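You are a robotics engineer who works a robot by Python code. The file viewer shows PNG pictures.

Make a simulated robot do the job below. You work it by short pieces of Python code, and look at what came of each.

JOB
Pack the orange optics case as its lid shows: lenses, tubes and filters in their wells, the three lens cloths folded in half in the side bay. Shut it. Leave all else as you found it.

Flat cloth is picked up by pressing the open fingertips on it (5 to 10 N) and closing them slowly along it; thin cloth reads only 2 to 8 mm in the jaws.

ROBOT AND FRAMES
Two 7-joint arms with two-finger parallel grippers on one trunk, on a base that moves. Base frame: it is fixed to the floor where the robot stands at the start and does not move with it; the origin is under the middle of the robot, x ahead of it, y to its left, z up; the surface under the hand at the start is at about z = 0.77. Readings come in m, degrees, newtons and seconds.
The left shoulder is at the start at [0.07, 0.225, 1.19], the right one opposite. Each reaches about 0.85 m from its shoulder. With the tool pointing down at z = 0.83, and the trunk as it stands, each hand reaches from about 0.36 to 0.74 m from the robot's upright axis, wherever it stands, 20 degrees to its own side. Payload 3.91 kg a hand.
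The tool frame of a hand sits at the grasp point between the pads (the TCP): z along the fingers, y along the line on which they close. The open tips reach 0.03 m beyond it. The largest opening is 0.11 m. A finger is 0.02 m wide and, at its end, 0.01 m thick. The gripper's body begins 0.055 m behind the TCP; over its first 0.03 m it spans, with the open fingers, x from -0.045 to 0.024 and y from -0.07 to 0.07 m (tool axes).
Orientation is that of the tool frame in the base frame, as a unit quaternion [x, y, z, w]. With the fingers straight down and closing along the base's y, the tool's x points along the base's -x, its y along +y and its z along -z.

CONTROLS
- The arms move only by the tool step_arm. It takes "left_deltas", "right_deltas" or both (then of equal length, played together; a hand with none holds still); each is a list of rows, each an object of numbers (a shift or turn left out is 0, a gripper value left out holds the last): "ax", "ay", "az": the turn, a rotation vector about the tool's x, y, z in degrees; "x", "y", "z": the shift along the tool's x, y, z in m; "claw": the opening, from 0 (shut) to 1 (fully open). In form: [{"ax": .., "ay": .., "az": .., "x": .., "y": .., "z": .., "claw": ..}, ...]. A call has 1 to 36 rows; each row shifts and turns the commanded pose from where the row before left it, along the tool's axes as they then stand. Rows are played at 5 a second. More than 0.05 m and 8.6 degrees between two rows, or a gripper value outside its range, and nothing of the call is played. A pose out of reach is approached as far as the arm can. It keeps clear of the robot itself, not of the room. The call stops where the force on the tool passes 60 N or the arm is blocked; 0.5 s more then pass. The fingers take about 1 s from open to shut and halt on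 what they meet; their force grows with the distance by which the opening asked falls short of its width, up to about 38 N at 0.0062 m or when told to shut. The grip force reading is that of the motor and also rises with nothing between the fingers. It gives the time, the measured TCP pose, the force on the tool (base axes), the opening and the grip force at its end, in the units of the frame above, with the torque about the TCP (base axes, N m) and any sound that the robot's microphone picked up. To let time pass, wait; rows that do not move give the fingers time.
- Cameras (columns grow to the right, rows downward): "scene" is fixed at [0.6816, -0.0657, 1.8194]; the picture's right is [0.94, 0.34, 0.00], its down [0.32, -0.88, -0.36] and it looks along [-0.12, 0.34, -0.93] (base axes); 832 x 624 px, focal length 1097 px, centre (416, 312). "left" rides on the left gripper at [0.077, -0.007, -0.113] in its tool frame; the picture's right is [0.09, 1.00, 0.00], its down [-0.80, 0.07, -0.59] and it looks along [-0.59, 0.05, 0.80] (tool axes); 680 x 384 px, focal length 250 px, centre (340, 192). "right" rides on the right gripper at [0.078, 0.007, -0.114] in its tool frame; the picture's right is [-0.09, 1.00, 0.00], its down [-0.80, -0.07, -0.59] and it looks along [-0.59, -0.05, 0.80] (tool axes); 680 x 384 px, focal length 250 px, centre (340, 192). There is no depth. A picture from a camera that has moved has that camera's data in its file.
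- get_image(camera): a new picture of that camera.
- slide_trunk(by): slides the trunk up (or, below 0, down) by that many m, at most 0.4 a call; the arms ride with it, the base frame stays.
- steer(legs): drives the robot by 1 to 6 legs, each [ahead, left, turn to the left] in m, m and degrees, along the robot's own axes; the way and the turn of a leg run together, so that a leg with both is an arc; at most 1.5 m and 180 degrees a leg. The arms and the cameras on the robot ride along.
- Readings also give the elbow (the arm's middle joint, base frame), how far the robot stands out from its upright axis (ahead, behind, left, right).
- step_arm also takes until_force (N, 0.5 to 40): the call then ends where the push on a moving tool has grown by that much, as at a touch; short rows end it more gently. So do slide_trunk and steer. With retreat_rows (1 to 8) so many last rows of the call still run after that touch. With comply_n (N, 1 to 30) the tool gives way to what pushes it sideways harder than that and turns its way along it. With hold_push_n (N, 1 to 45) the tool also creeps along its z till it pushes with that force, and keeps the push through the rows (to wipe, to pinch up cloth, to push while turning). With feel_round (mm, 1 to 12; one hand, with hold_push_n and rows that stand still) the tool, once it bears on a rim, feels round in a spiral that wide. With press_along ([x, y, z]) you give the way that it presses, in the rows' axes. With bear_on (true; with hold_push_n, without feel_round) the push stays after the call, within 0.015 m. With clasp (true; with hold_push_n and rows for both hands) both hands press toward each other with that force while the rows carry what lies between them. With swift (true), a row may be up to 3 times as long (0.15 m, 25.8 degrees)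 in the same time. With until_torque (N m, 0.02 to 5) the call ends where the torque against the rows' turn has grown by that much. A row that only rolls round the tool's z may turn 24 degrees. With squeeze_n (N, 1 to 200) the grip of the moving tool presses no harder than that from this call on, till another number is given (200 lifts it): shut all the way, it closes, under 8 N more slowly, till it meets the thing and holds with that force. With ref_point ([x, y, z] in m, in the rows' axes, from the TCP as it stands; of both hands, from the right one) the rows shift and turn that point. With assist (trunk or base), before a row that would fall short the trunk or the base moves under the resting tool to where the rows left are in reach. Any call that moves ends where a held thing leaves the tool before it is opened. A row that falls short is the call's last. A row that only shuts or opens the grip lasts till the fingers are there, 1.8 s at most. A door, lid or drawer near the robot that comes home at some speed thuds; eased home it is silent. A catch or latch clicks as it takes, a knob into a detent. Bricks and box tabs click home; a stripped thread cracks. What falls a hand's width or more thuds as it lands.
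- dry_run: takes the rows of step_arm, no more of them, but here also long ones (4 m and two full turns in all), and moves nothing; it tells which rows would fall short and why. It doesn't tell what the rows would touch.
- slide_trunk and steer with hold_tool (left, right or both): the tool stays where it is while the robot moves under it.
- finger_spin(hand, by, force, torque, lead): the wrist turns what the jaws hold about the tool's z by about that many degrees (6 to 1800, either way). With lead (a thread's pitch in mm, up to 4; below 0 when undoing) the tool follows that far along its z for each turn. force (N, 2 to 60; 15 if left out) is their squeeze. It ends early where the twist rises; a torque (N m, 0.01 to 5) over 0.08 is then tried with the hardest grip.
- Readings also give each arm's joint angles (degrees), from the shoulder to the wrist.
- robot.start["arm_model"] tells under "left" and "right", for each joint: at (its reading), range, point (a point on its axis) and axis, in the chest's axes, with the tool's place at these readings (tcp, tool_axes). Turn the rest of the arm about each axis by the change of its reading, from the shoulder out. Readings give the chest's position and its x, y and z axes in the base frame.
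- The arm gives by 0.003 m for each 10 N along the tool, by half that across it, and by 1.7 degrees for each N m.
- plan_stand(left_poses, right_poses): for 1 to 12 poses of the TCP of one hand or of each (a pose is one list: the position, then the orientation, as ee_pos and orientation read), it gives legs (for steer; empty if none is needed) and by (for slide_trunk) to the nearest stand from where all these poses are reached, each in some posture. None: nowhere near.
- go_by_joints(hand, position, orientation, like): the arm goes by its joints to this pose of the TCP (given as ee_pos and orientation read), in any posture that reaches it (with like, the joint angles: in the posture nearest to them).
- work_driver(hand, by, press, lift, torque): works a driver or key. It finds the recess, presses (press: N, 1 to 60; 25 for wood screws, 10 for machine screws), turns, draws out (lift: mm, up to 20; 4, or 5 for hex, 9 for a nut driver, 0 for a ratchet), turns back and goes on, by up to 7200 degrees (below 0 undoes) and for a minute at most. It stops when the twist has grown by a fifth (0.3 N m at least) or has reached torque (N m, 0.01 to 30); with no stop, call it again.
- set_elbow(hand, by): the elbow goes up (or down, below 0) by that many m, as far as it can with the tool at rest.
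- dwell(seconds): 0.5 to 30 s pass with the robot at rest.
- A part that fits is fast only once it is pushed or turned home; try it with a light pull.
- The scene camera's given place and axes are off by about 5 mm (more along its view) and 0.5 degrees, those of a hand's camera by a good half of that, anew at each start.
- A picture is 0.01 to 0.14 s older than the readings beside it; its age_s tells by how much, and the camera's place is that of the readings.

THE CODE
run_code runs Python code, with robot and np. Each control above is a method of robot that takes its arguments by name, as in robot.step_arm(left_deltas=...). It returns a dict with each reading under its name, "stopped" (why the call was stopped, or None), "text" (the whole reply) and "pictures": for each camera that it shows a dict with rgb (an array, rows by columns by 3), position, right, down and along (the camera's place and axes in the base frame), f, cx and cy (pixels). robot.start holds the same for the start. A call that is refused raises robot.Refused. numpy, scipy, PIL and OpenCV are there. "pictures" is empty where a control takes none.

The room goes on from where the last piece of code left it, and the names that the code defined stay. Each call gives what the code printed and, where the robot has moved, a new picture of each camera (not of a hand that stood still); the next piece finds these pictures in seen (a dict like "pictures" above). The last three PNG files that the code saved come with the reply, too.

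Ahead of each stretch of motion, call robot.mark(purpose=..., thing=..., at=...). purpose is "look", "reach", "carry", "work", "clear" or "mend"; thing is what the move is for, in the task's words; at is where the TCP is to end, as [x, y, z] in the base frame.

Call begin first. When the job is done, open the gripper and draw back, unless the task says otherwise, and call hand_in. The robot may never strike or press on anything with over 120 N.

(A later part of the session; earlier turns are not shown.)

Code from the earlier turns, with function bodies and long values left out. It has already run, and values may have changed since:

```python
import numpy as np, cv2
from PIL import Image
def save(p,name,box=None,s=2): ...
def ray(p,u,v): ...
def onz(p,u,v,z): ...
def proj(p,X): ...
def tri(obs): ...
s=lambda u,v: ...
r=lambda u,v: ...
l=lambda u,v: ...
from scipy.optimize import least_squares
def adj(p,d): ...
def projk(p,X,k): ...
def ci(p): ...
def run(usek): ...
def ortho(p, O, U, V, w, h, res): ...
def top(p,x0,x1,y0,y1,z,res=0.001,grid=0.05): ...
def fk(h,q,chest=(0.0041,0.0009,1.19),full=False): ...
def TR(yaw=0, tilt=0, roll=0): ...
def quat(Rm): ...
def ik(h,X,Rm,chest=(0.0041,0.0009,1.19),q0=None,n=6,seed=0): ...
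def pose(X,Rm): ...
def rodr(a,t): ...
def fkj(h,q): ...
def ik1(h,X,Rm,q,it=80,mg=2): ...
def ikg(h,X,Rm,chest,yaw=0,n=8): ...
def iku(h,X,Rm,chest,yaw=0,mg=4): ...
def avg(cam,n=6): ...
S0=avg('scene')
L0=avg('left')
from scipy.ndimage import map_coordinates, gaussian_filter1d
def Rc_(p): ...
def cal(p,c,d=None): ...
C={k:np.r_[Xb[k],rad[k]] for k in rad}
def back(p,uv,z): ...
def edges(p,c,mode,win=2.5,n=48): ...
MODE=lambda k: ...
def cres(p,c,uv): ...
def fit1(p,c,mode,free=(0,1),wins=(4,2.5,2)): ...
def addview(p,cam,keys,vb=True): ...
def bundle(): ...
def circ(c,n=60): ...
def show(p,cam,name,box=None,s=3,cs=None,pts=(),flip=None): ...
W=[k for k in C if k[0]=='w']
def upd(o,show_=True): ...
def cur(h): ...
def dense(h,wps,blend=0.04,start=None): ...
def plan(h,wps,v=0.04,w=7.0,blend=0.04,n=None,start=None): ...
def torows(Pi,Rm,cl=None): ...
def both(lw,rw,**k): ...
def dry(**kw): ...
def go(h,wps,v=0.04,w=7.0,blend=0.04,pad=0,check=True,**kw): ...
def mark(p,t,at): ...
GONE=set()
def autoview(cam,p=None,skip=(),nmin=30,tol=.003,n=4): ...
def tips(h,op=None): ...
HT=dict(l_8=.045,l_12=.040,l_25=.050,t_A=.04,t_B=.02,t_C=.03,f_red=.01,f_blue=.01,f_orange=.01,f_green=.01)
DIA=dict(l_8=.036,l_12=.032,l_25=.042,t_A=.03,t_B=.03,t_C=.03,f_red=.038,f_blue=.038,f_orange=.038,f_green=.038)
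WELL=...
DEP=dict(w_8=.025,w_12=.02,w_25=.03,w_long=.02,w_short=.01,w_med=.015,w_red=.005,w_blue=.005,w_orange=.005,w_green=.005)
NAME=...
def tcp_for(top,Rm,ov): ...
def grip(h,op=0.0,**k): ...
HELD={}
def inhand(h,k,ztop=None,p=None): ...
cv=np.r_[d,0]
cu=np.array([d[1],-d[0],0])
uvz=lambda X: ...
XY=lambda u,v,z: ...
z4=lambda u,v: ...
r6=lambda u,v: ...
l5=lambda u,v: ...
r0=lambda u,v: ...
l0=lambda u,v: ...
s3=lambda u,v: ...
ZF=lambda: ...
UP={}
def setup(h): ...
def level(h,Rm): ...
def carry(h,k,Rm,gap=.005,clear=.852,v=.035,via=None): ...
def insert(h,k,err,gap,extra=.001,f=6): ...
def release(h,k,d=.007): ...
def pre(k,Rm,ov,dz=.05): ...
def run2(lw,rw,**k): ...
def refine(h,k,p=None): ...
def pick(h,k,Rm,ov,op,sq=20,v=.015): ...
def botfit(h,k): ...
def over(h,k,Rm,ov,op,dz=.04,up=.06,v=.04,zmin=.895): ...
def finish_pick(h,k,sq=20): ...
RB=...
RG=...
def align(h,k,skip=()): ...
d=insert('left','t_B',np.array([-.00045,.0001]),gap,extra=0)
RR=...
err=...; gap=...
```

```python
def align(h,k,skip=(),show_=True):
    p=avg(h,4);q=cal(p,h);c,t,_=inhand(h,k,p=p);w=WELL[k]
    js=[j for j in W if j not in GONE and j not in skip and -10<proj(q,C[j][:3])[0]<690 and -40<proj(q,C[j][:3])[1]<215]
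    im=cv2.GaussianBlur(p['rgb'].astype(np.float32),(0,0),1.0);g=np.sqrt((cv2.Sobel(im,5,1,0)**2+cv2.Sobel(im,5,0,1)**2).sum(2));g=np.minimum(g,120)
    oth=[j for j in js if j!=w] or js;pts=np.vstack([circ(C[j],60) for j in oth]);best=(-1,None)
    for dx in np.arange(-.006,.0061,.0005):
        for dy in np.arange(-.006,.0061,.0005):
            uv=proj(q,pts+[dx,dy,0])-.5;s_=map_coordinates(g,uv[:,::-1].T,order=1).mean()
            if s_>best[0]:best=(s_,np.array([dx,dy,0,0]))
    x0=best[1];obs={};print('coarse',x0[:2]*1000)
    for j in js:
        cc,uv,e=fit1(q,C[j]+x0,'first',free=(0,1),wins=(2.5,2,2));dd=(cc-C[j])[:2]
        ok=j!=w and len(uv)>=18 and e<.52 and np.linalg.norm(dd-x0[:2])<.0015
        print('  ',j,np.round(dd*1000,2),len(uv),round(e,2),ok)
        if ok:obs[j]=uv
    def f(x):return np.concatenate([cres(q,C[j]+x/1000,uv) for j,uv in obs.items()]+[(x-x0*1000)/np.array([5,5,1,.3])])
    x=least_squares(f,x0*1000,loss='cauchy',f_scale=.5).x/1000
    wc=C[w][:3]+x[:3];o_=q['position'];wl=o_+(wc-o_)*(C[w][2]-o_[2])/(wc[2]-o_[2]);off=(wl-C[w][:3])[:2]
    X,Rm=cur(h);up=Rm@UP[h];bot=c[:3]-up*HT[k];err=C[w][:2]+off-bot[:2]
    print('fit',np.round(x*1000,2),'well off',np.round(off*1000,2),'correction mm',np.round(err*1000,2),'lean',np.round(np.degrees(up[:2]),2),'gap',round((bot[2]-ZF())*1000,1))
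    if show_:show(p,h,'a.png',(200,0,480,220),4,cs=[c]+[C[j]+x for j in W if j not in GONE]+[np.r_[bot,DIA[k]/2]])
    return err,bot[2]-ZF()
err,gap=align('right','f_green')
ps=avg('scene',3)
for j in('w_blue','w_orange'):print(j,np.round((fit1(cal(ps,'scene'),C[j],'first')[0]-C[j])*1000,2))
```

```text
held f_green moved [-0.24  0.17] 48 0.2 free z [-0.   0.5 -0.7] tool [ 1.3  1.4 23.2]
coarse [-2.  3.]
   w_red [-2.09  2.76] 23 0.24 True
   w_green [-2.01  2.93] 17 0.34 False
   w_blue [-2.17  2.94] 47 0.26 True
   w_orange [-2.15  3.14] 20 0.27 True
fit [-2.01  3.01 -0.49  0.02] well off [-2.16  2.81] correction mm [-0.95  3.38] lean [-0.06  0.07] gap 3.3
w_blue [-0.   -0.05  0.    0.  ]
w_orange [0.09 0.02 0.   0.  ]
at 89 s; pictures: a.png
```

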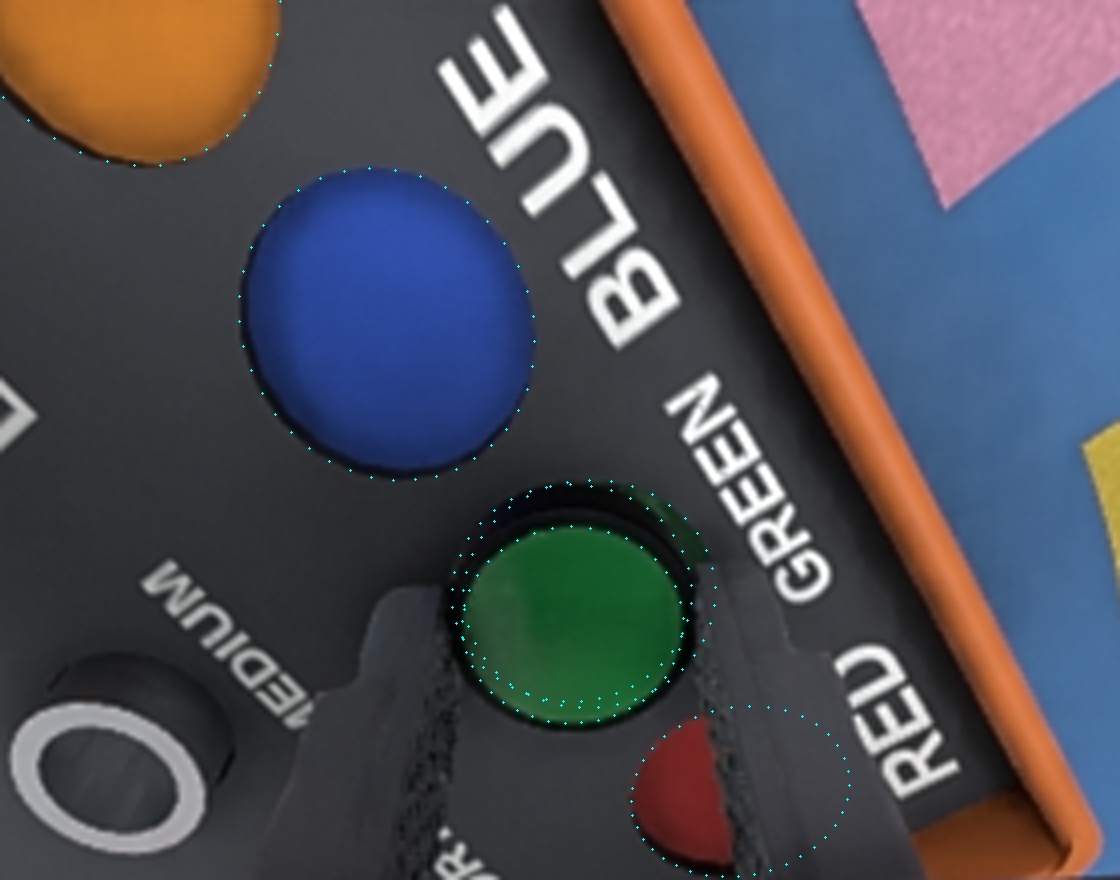

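```python
def insertf(h,k,err,gap):
    X,Rm=cur(h);dep=HT[k]-(0.03-HELD[h][2])+.0002;e=np.r_[err,0];D=gap+dep
    Pi=np.array([X,X+e*.7,X+e-[0,0,gap*.15],X+e-[0,0,gap*.6],X+e-[0,0,(gap*.6+D)/2],X+e-[0,0,D]])
    upd(robot.step_arm(**{h+'_deltas':torows(Pi,[Rm]*len(Pi))},until_force=6))
    X2,R2=cur(h);bot=(X2+R2@HELD[h])[2]-HT[k];print('depth mm',round((ZF()-bot)*1000,1),'aim',round(dep*1000,1),'xy',np.round((X2-X-e)[:2]*1000,1));return ZF()-bot
d=insertf('right','f_green',err,gap)
e2,g2=align('right','f_green')
```

```text
t 90.3 stopped: None []
  left [0.6368 0.4252 0.8938] F [0.3, 0.1, -0.2] op 0.0555 gf 0.0 q [124, 34, -137, 79, -70, 32, 64]
  right [0.5443 0.2232 0.8444] F [0.8, 1.3, 2.5] op 0.0372 gf 18.6 q [111, -10, -115, 73, -68, 28, 119]
depth mm 3.2 aim 3.4 xy [0.5 0.1]
held f_green moved [-0.04  0.17] 48 0.22 free z [ 0.2  0.5 -0.9] tool [ 1.2  1.3 23.2]
coarse [-2.   3.5]
   w_red [-2.31  2.71] 24 0.15 True
   w_green [-1.61  3.37] 33 0.4 False
   w_blue [-2.11  3.4 ] 48 0.42 True
   w_orange [-2.2   3.68] 18 0.24 True
fit [-1.79  3.43 -1.2   0.01] well off [-2.18  2.94] correction mm [-0.61  0.05] lean [0.04 0.13] gap -3.2
at 90 s; pictures: scene, right, a.png
```

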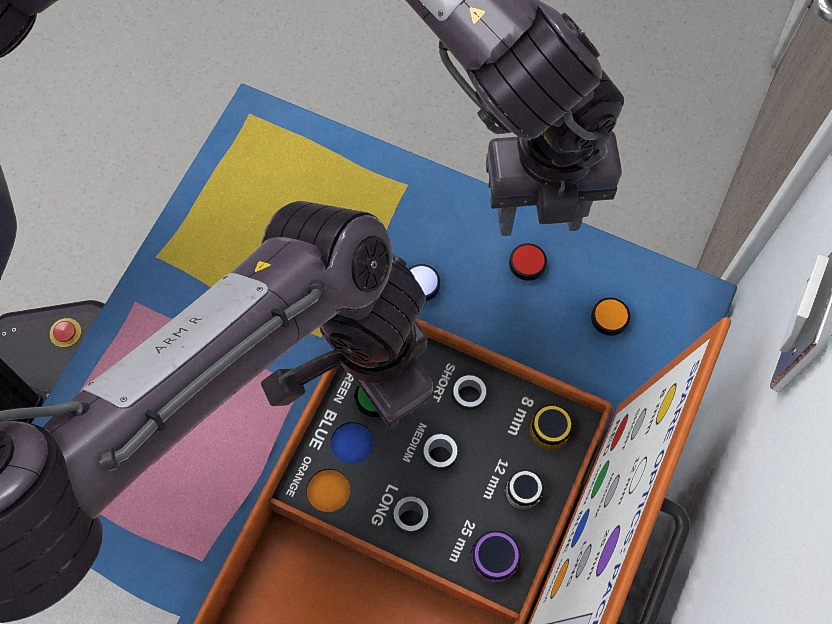

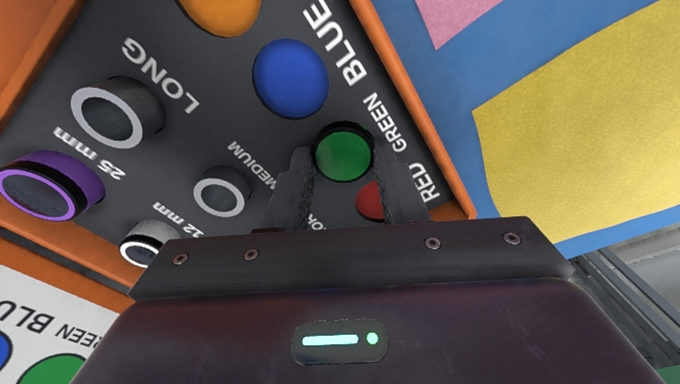

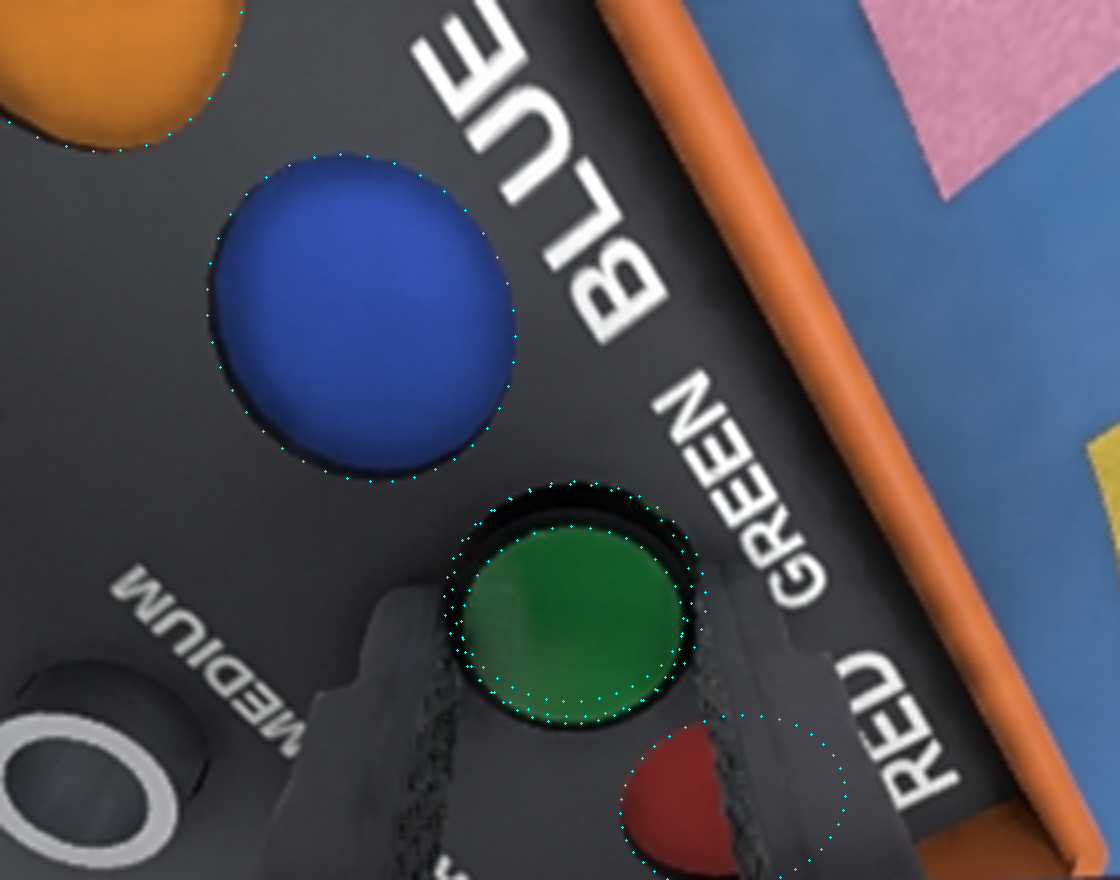

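```python
refine('left','f_red')
release('right','f_green')
X,Rm=cur('right')
Xg=tcp_for(C['f_red'],RR,.0066);mark('reach','red filter',Xg)
o=run2([(Xg,RR,.056)],[(X+[0,0,.08],Rm,None),([.47,-.15,.96],TR(-5,0),.04)],v=.04,blend=.04)
if o and finish_pick('left','f_red'):
    if carry('left','f_red',TR(-85,0),gap=.004):err,gap=align('left','f_red')
```

```text
refine f_red [-1.8  -0.94  0.   -0.01] 48 0.1
t 91.1 stopped: None []
  left [0.6367 0.4252 0.8939] F [0.3, 0.0, -0.3] op 0.0555 gf 0.1 q [124, 34, -137, 79, -70, 32, 64]
  right [0.544  0.2234 0.8441] F [2.0, 0.0, 3.0] op 0.0441 gf 0.0 q [111, -10, -115, 73, -68, 28, 119]
13 rows
t 94.8 stopped: None []
  left [0.6347 0.4205 0.806 ] F [1.2, 0.2, -0.6] op 0.0555 gf 0.1 q [109, 38, -127, 77, -69, 20, 63]
  right [ 0.4696 -0.15    0.961 ] F [2.2, 0.1, 1.0] op 0.0403 gf 0.0 q [148, 56, -132, 120, -83, 29, 149]
t 96.2 stopped: None []
  left [0.6347 0.4212 0.8058] F [1.2, 0.1, -0.8] op 0.0372 gf 16.9 q [109, 38, -127, 76, -69, 20, 63]
  right [ 0.4696 -0.1499  0.961 ] F [2.1, 0.1, 1.1] op 0.0403 gf 0.0 q [148, 56, -132, 120, -83, 29, 149]
held f_red moved [-1.81 -0.3 ] 48 0.16 free z [-1.7 -0.6 -0.6] tool [ 1.6 -1.  24.3]
10 every row is in reach
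t 99.3 stopped: None []
  left [0.5502 0.2677 0.8516] F [0.6, 0.5, 0.1] op 0.0372 gf 16.9 q [117, 30, -121, 102, -70, 19, 74]
  right [ 0.4696 -0.1505  0.9608] F [1.7, 0.4, 2.1] op 0.0403 gf 0.2 q [148, 56, -132, 120, -83, 30, 149]
held f_red moved [-0.23 -0.27] 48 0.19 free z [-0.2 -0.6 -0.7] tool [ 1.3 -1.2 24.3]
coarse [ 5.20417043e-15 -6.00000000e+00]
   w_red [ 1.5  -6.93] 38 0.5 False
fit [ 0. -6.  0.  0.] well off [ 0. -6.] correction mm [-0.67 -5.52] lean [-0.07 -0.19] gap 2.9
at 99 s; pictures: scene, right, left, b.png, a.png
```

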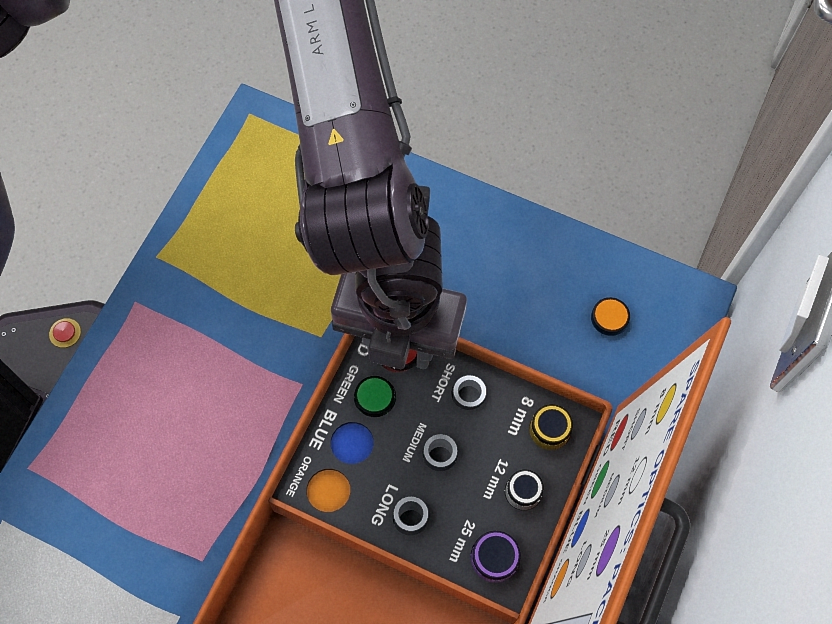

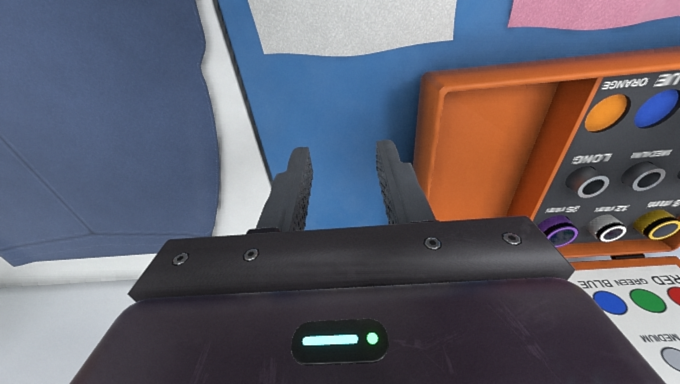

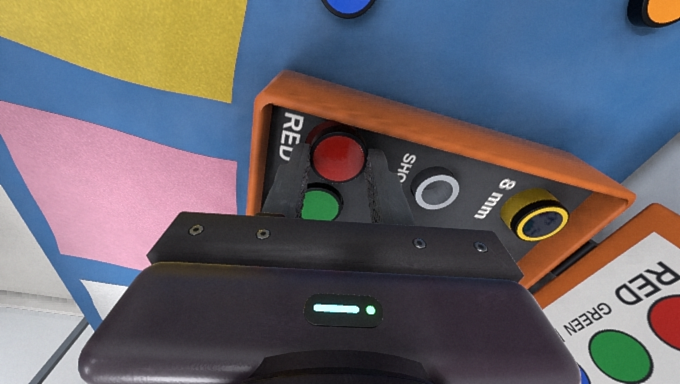

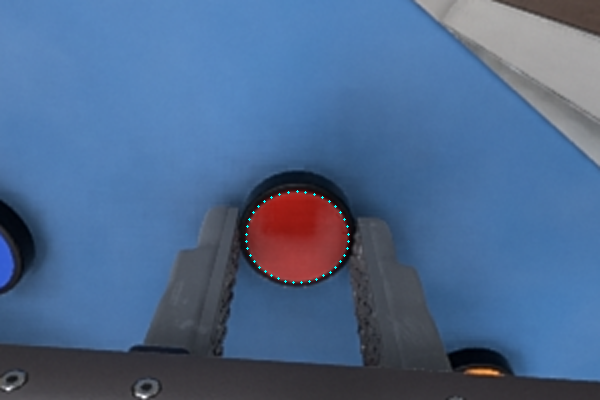

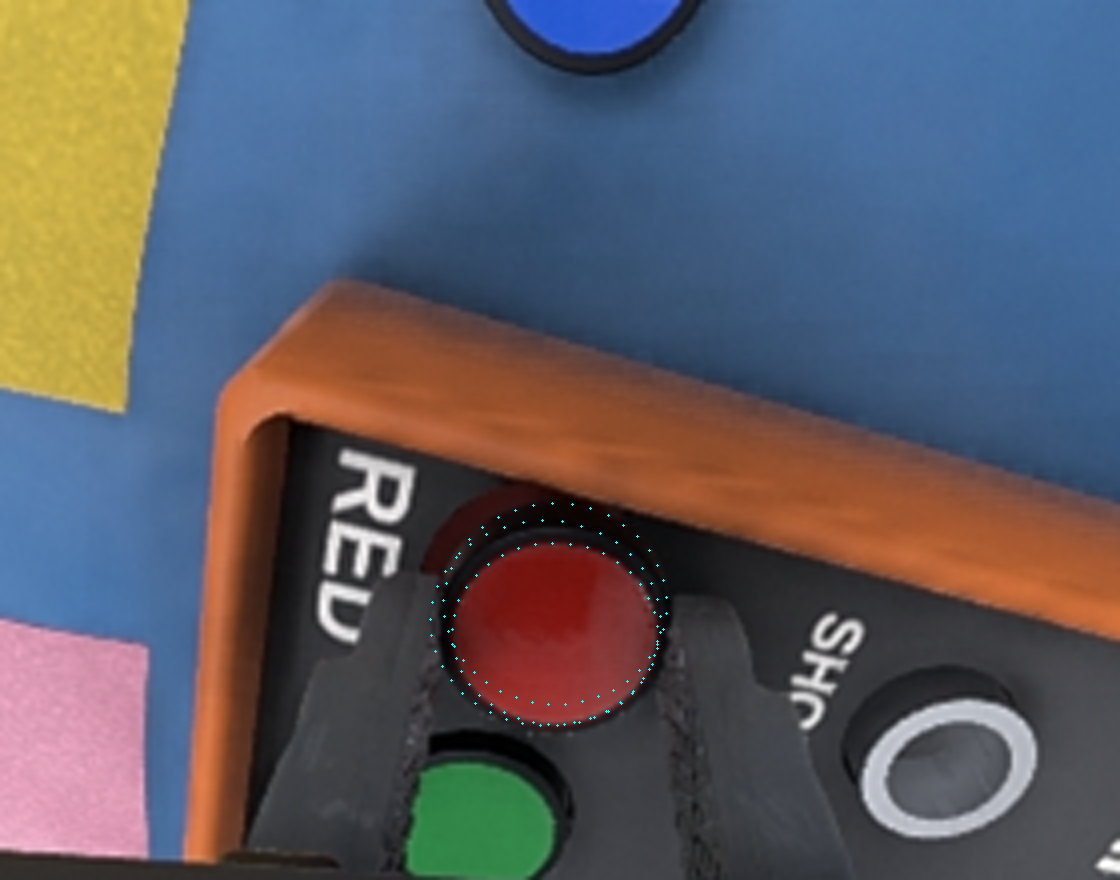

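```python
PL={}
def placed(keys):
    ps=avg('scene',4);q=cal(ps,'scene')
    for k in keys:
        w=C[WELL[k]];c=np.r_[w[:2],w[2]-DEP[WELL[k]]+HT[k],C[k][3]]
        c2,uv,e=fit1(q,c,MODE(k),free=(0,1,3),wins=(2.5,2,2));c2[3]=C[k][3] if k!='l_8' else .0138
        print('placed',k,'off well',np.round((c2-c)[:2]*1000,2),len(uv),round(e,2));PL[k]=c2
placed(['t_A','t_B','t_C','l_8','l_12','l_25','f_green'])
def align2(h,k,marks,x0=(0,0)):
    p=avg(h,4);q=cal(p,h);c,t,_=inhand(h,k,p=p);w=WELL[k];x0=np.r_[x0,0,0];obs=[]
    for j in marks:
        cj=PL[j] if j in PL else C[j]
        cc,uv,e=fit1(q,cj+x0,MODE(j),free=(0,1),wins=(4,2.5,2));print('  ',j,np.round((cc-cj)[:2]*1000,2),len(uv),round(e,2));obs.append((cj,cc-cj,len(uv),e))
    ws=[(n>=15 and e<.45)*n/np.linalg.norm(cj[:2]-C[w][:2])**2 for cj,d_,n,e in obs];off=np.average([o_[1] for o_ in obs],0,ws)
    X,Rm=cur(h);up=Rm@UP[h];bot=c[:3]-up*HT[k];err=C[w][:2]+off[:2]-bot[:2]
    print('well off',np.round(off[:2]*1000,2),'correction',np.round(err*1000,2),'gap',round((bot[2]-ZF())*1000,1))
    show(p,h,'a.png',(240,40,580,250),5,cs=[c,C[w]+off,np.r_[bot,DIA[k]/2]]+[o_[0]+off for o_ in obs])
    return err,bot[2]-ZF()
err,gap=align2('left','f_red',['t_B','l_8','f_green'],(-.003,-.001))
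```

```text
placed t_A off well [ 0.38 -0.01] 48 0.12
placed t_B off well [ 0.84 -0.29] 48 0.11
placed t_C off well [ 0.04 -0.17] 48 0.14
placed l_8 off well [-0.16  0.39] 48 0.12
placed l_12 off well [0.17 0.41] 48 0.11
placed l_25 off well [ 0.06 -0.94] 48 0.12
placed f_green off well [-0.65  0.35] 48 0.13
held f_red moved [-0.24 -0.27] 48 0.18 free z [-0.2 -0.6 -0.6] tool [ 1.3 -1.2 24.3]
   t_B [-3.39  0.21] 48 0.16
   l_8 [-3.85 -0.15] 48 0.21
   f_green [-2.53 -0.87] 27 0.19
well off [-2.96 -0.42] correction [-3.62  0.06] gap 2.9
at 99 s; pictures: a.png
```

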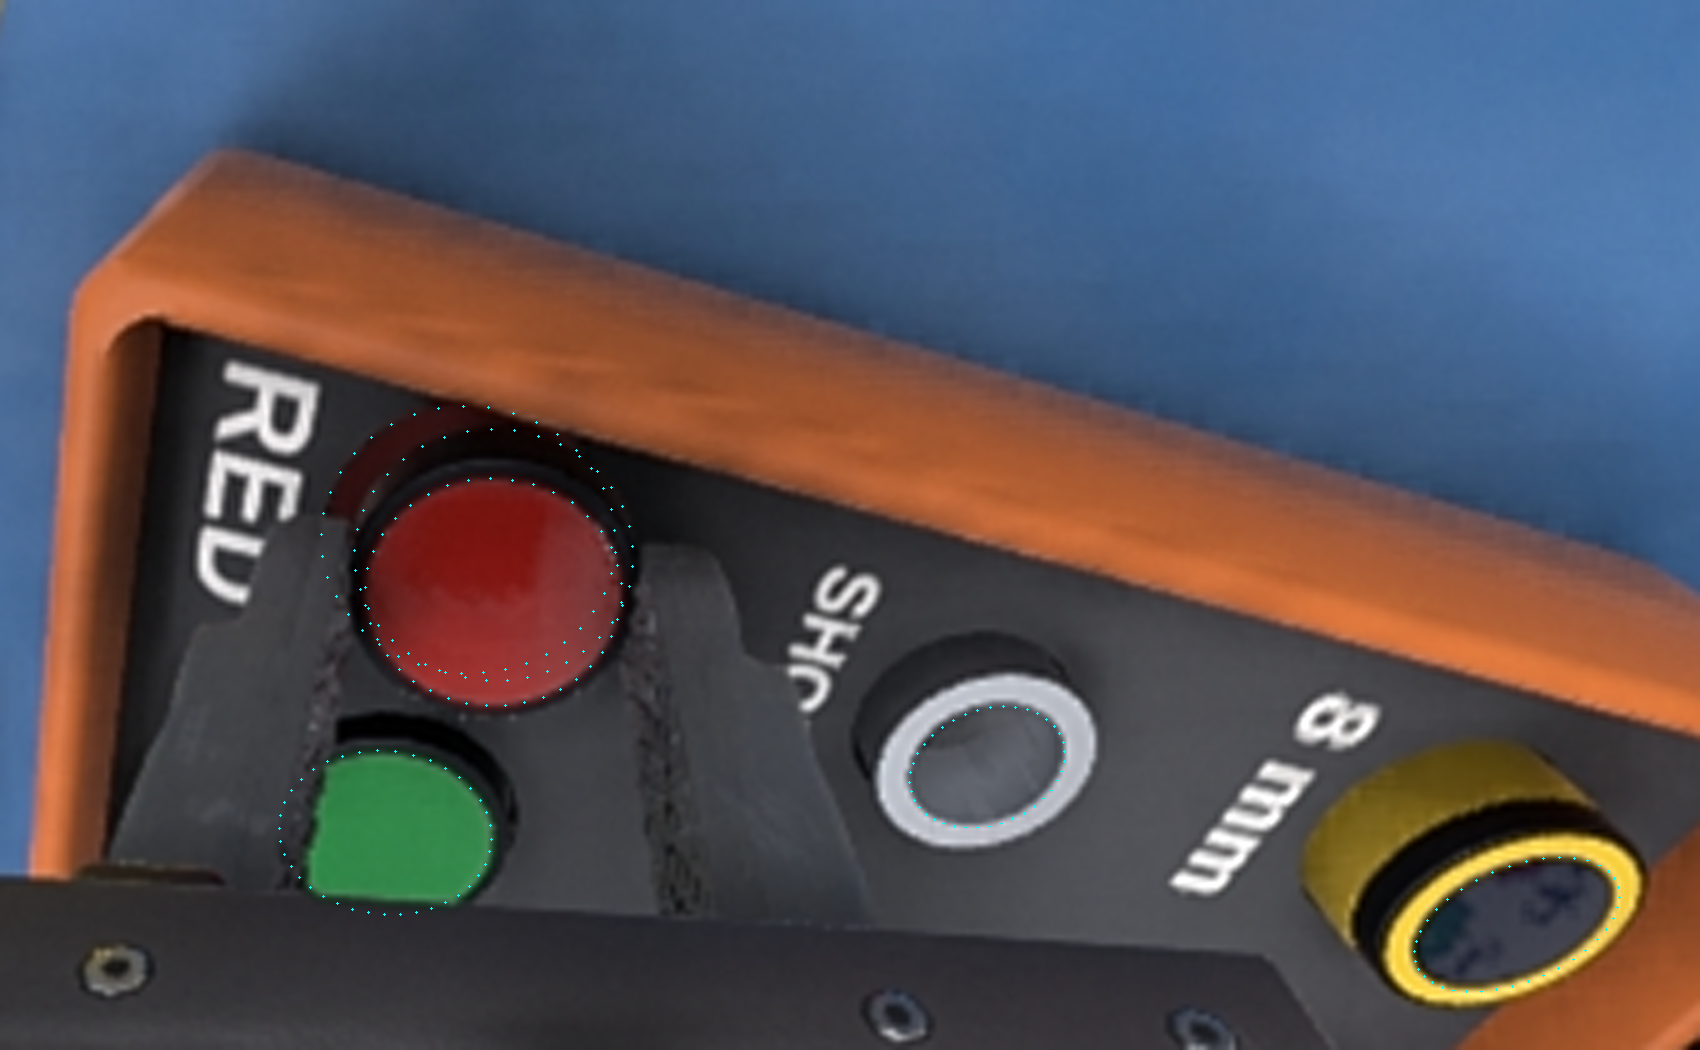

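```python
def carry(h,k,Rm,gap=.005,clear=.852,v=.035,via=None,bias=(0,0)):
    X,R0_=cur(h);Rm=level(h,Rm);w=C[WELL[k]]
    Xh=np.r_[w[:2]+bias,ZF()+gap+HT[k]]-Rm@HELD[h]
    dz=clear+HT[k]-(X+R0_@HELD[h])[2];zc=X[2]+dz
    mark('carry',NAME[k],Xh-[0,0,gap+DEP[WELL[k]]])
    wps=[(np.r_[X[:2],zc+.008],R0_,None)]+(via or [])+[(np.r_[Xh[:2],zc+.008],Rm,None),(Xh,Rm,None)]
    rows=plan(h,wps,v=v,blend=.02);o=robot.dry_run(**{h+'_deltas':rows})
    if 'would fall short' in o['text']:print(o['text']);return None
    return upd(robot.step_arm(**{h+'_deltas':rows}))
d=insertf('left','f_red',np.array([-.0035,.0001]),gap)
if d>.0028:
    release('left','f_red',d=.006)
    RBl=TR(-75,0)
    if over('left','f_blue',RBl,.0068,.056,dz=.035,up=.05):
        refine('left','f_blue')
        if pick('left','f_blue',RBl,.007,.056):
            if carry('left','f_blue',TR(-75,0),gap=.0045,bias=(-.0025,-.0005)):
                err,gap=align2('left','f_blue',['f_green','t_B','t_C'],(-.0025,-.0005))
```

```text
t 100.8 stopped: None []
  left [0.5464 0.2676 0.8445] F [0.5, 1.5, 2.0] op 0.0372 gf 16.8 q [116, 31, -121, 102, -69, 18, 74]
  right [ 0.4696 -0.1505  0.9608] F [1.8, 0.5, 2.2] op 0.0403 gf 0.0 q [148, 56, -132, 120, -83, 30, 149]
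depth mm 4.2 aim 4.5 xy [-0.3 -0.2]
t 101.6 stopped: None []
  left [0.5461 0.2676 0.8445] F [0.8, 1.4, 2.2] op 0.0429 gf 0.1 q [116, 31, -121, 103, -69, 18, 74]
  right [ 0.4695 -0.1505  0.9608] F [1.8, 0.4, 2.1] op 0.0403 gf 0.1 q [148, 56, -132, 120, -83, 30, 149]
t 103.9 stopped: None []
  left [0.5409 0.3627 0.8392] F [0.9, -0.2, 0.5] op 0.0562 gf 0.0 q [118, 46, -125, 105, -71, 15, 71]
  right [ 0.4696 -0.15    0.961 ] F [1.3, 0.6, 0.6] op 0.0403 gf 0.0 q [148, 56, -132, 120, -83, 29, 149]
refine f_blue [-2.26 -1.02  0.    0.01] 48 0.11
t 105.0 stopped: None []
  left [0.5374 0.3614 0.8047] F [0.9, 0.0, 0.9] op 0.0562 gf 0.0 q [115, 45, -127, 106, -67, 12, 72]
  right [ 0.4695 -0.15    0.9609] F [1.5, 0.6, 0.7] op 0.0403 gf 0.0 q [148, 56, -132, 120, -83, 29, 149]
t 106.3 stopped: None []
  left [0.5379 0.3612 0.8049] F [0.8, -0.2, 2.0] op 0.0372 gf 19.0 q [115, 45, -127, 105, -67, 12, 72]
  right [ 0.4695 -0.15    0.961 ] F [1.6, 0.4, 0.7] op 0.0403 gf 0.2 q [148, 56, -132, 120, -83, 29, 149]
held f_blue moved [-1.07 -0.32] 48 0.14 free z [-1.  -0.6 -0.5] tool [ 0.3 -1.2 23.4]
t 109.5 stopped: None []
  left [0.5379 0.1702 0.8524] F [0.8, -0.1, 0.3] op 0.0372 gf 19.1 q [116, 16, -117, 98, -67, 22, 95]
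  right [ 0.4694 -0.1508  0.9603] F [0.5, -1.7, 1.8] op 0.0403 gf 0.1 q [148, 56, -132, 120, -83, 30, 149]
held f_blue moved [-0.11  0.01] 48 0.14 free z [-0.1 -0.1 -0.2] tool [ 0.3 -1.3 23.4]
   f_green [-2.62 -1.8 ] 48 0.21
   t_B [-3.65 -1.44] 48 0.35
   t_C [-3.67 -1.07] 48 0.13
well off [-2.98 -1.59] correction [ 0.05 -1.49] gap 4.5
at 110 s; pictures: scene, left, b.png, a.png
```

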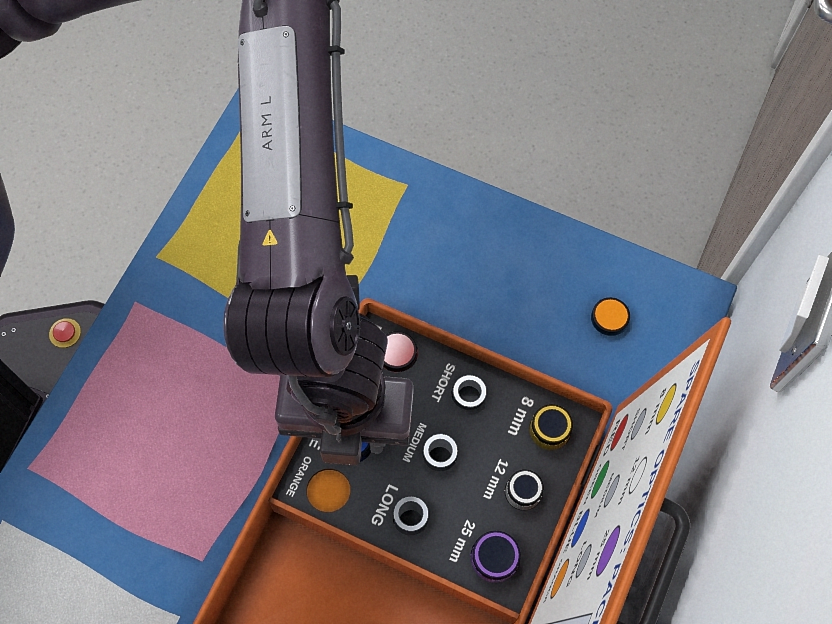

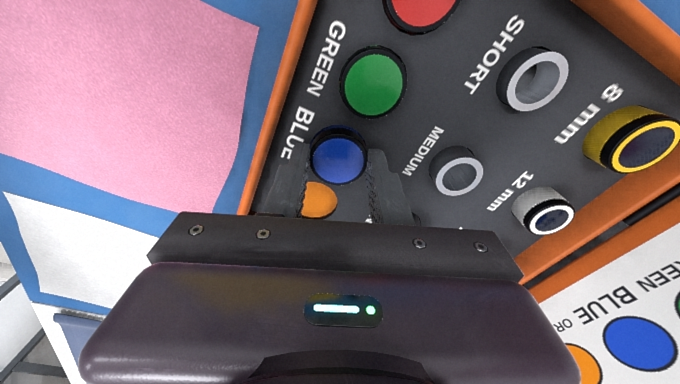

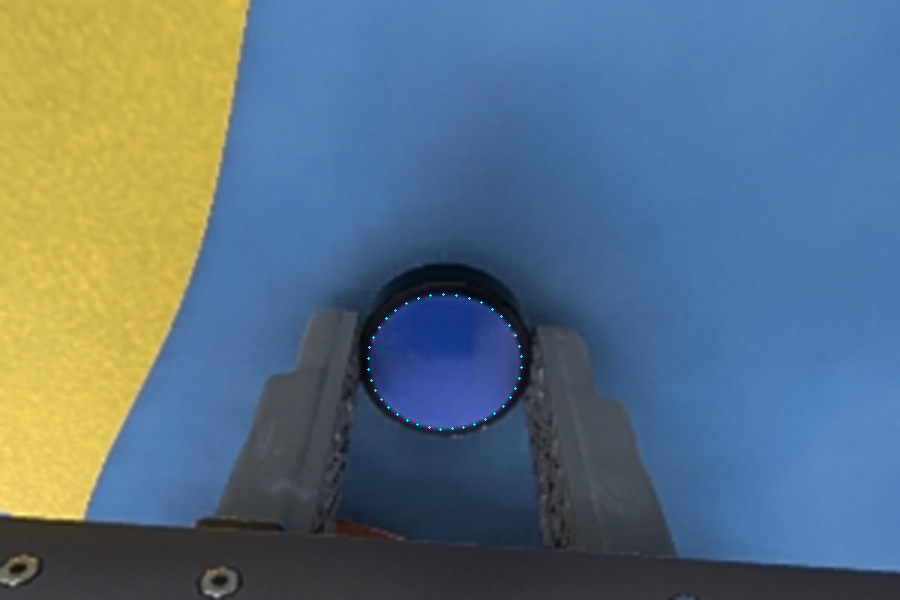

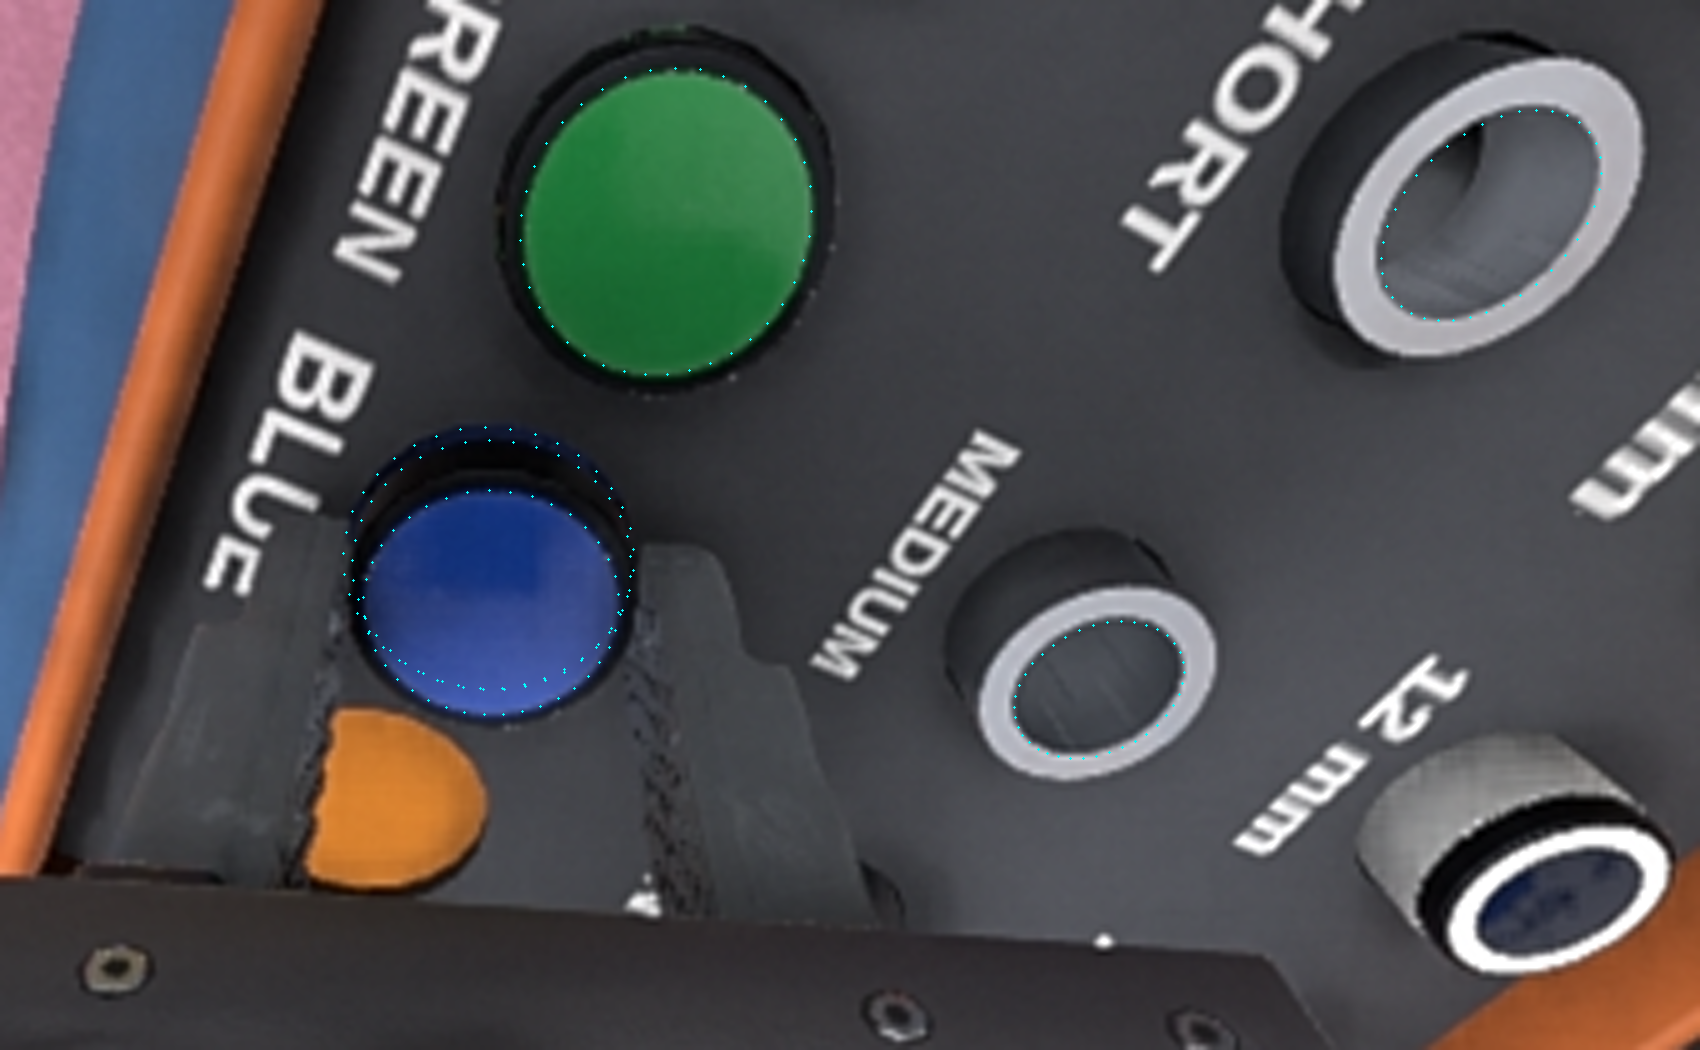

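```python
d=insertf('left','f_blue',np.array([.0001,-.0012]),gap)
if d>.0026:
    release('left','f_blue',d=.006)
    RO=TR(-55,0)
    if over('left','f_orange',RO,.0068,.056,dz=.035,up=.05):
        refine('left','f_orange');placed(['f_red','f_blue'])
        Xg=tcp_for(C['f_orange'],RO,.007)
        o=dry(left_deltas=plan('left',[(Xg,RO,None)],v=.015))
        if 'would fall short' not in o['text'] and pick('left','f_orange',RO,.007,.056):
            if carry('left','f_orange',TR(-75,0),gap=.0045,bias=(-.003,-.0015)):
                err,gap=align2('left','f_orange',['f_blue','t_A','t_C'],(-.003,-.0015))
```

```text
t 110.8 stopped: None []
  left [0.5377 0.1699 0.8444] F [0.9, -0.7, -0.1] op 0.0372 gf 18.2 q [115, 16, -118, 98, -67, 21, 95]
  right [ 0.4695 -0.1508  0.9603] F [0.5, -1.7, 1.7] op 0.0403 gf 0.1 q [148, 56, -132, 120, -83, 29, 149]
depth mm 3.5 aim 3.6 xy [-0.3  0.9]
t 111.6 stopped: None []
  left [0.5374 0.1694 0.8448] F [1.0, -0.8, 0.1] op 0.0433 gf 0.0 q [115, 16, -118, 98, -67, 21, 95]
  right [ 0.4694 -0.1508  0.9603] F [0.5, -1.7, 1.7] op 0.0403 gf 0.1 q [148, 56, -132, 120, -83, 30, 149]
t 115.2 stopped: None []
  left [0.7354 0.3944 0.8401] F [0.5, 0.4, 1.1] op 0.0562 gf 0.0 q [103, 11, -142, 36, -68, 47, 64]
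  right [ 0.4695 -0.1505  0.9604] F [2.4, 1.7, 1.5] op 0.0403 gf 0.1 q [148, 56, -132, 120, -84, 30, 149]
refine f_orange [-1.5  -0.71  0.   -0.12] 48 0.08
placed f_red off well [-0.48  0.91] 48 0.12
placed f_blue off well [-0.71  0.68] 48 0.11
every row is in reach
t 116.2 stopped: None []
  left [0.7336 0.3928 0.8044] F [0.3, 0.7, -0.8] op 0.0562 gf 0.1 q [99, 11, -140, 36, -65, 43, 65]
  right [ 0.4695 -0.1504  0.9604] F [2.4, 1.9, 1.3] op 0.0403 gf 0.0 q [148, 56, -132, 120, -84, 30, 149]
t 118.1 stopped: None []
  left [0.7334 0.3923 0.8042] F [0.4, 0.6, -0.6] op 0.0372 gf 18.5 q [99, 11, -140, 35, -65, 44, 65]
  right [ 0.4695 -0.1504  0.9604] F [2.5, 1.8, 1.4] op 0.0403 gf 0.0 q [148, 56, -132, 120, -84, 30, 149]
held f_orange moved [-0.94 -1.55] 48 0.14 free z [-0.8 -1.8 -0.5] tool [ 0.2 -0.9 22.7]
t 122.0 stopped: None []
  left [0.5337 0.1192 0.8515] F [1.3, 0.6, 1.4] op 0.0372 gf 18.8 q [113, 8, -114, 92, -69, 22, 98]
  right [ 0.4694 -0.1508  0.9603] F [2.5, -0.8, 1.7] op 0.0403 gf 0.1 q [148, 56, -132, 120, -83, 29, 150]
held f_orange moved [-0.31  0.16] 48 0.17 free z [-0.2 -0.3 -0.8] tool [ 0.4 -1.2 22.7]
   f_blue [-2.37 -1.94] 48 0.12
   t_A [-3.29 -1.16] 48 0.09
   t_C [-3.37 -1.66] 48 0.15
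well off [-2.72 -1.71] correction [ 0.12 -0.5 ] gap 4.4
at 122 s; pictures: scene, left, b.png, a.png
```

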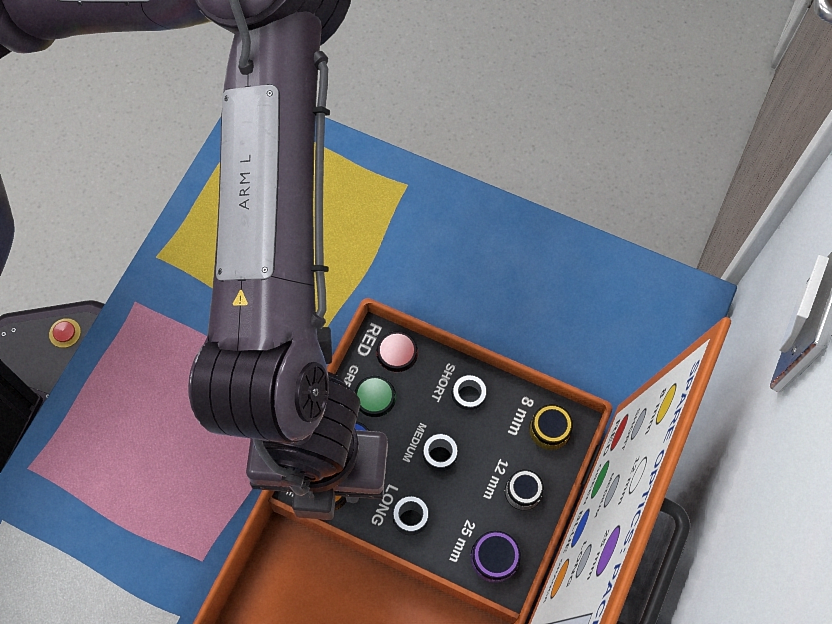

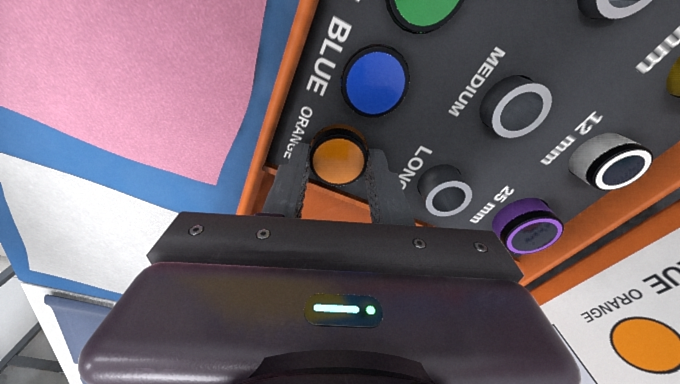

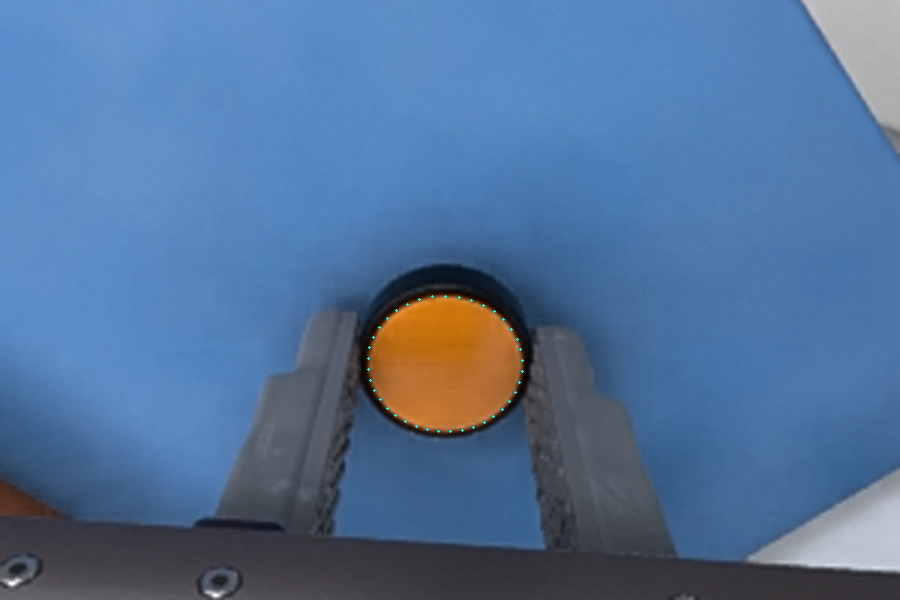

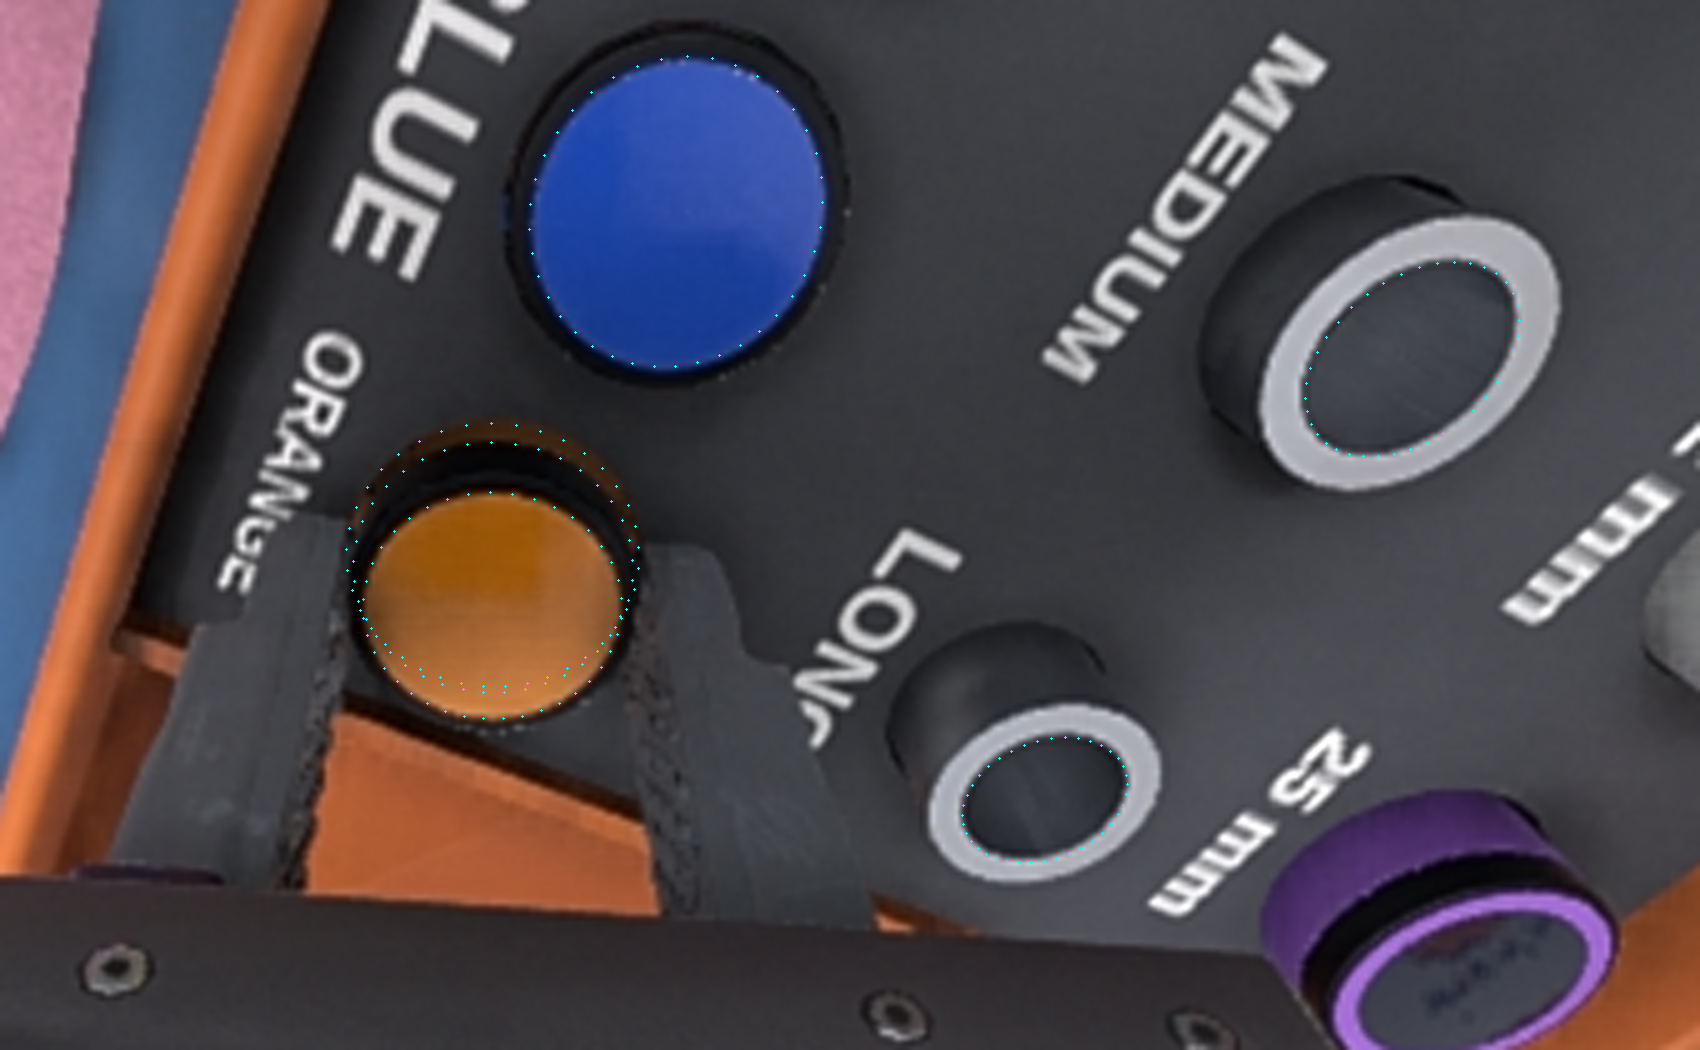

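```python
d=insertf('left','f_orange',np.array([.0001,-.0003]),gap)
if d>.002:release('left','f_orange',d=.006)
ZT=.7725
def topc(p,cam,u0,u1,v0,v1,z,res=.0005,g=.05):
    q=cal(p,cam);im=ortho(q,XY(u1,v1,z),-cv,-cu,v1-v0,u1-u0,res).copy()
    for u in np.arange(np.ceil(u0/g)*g,u1,g):
        for v in np.arange(np.ceil(v0/g)*g,v1,g):cv2.drawMarker(im,(int(round((v1-v)/res)),int(round((u1-u)/res))),(255,0,0),cv2.MARKER_CROSS,7,1)
        cv2.putText(im,'%.2f'%u,(2,int((u1-u)/res)+4),0,.45,(255,0,0),1)
    for v in np.arange(np.ceil(v0/g)*g,v1,g):cv2.putText(im,'%.2f'%v,(int((v1-v)/res)-18,12),0,.45,(255,0,0),1)
    return im
a=topc(S0,'scene',-.40,-.10,-.48,.32,ZT);b=topc(avg('left',3),'left',-.40,-.10,-.48,.32,ZT);c_=topc(L0,'left',-.40,-.10,-.48,.32,ZT)
Image.fromarray(np.vstack([a,c_])).save('a.png');Image.fromarray(b).save('b.png')
```

```text
t 123.5 stopped: None []
  left [0.5342 0.1188 0.8444] F [1.7, 0.4, 0.9] op 0.0372 gf 18.1 q [112, 8, -114, 92, -69, 21, 98]
  right [ 0.4694 -0.1508  0.9603] F [2.5, -0.7, 1.7] op 0.0403 gf 0.1 q [148, 56, -132, 120, -83, 29, 150]
depth mm 2.7 aim 2.9 xy [ 0.4 -0.1]
t 124.2 stopped: None []
  left [0.5344 0.1188 0.8444] F [2.6, -0.3, 2.2] op 0.0433 gf 0.1 q [112, 8, -114, 92, -68, 21, 98]
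  right [ 0.4696 -0.1511  0.9601] F [2.0, -0.6, 1.4] op 0.0403 gf 0.1 q [148, 56, -132, 120, -83, 29, 149]
at 124 s; pictures: scene, left, a.png, b.png
```

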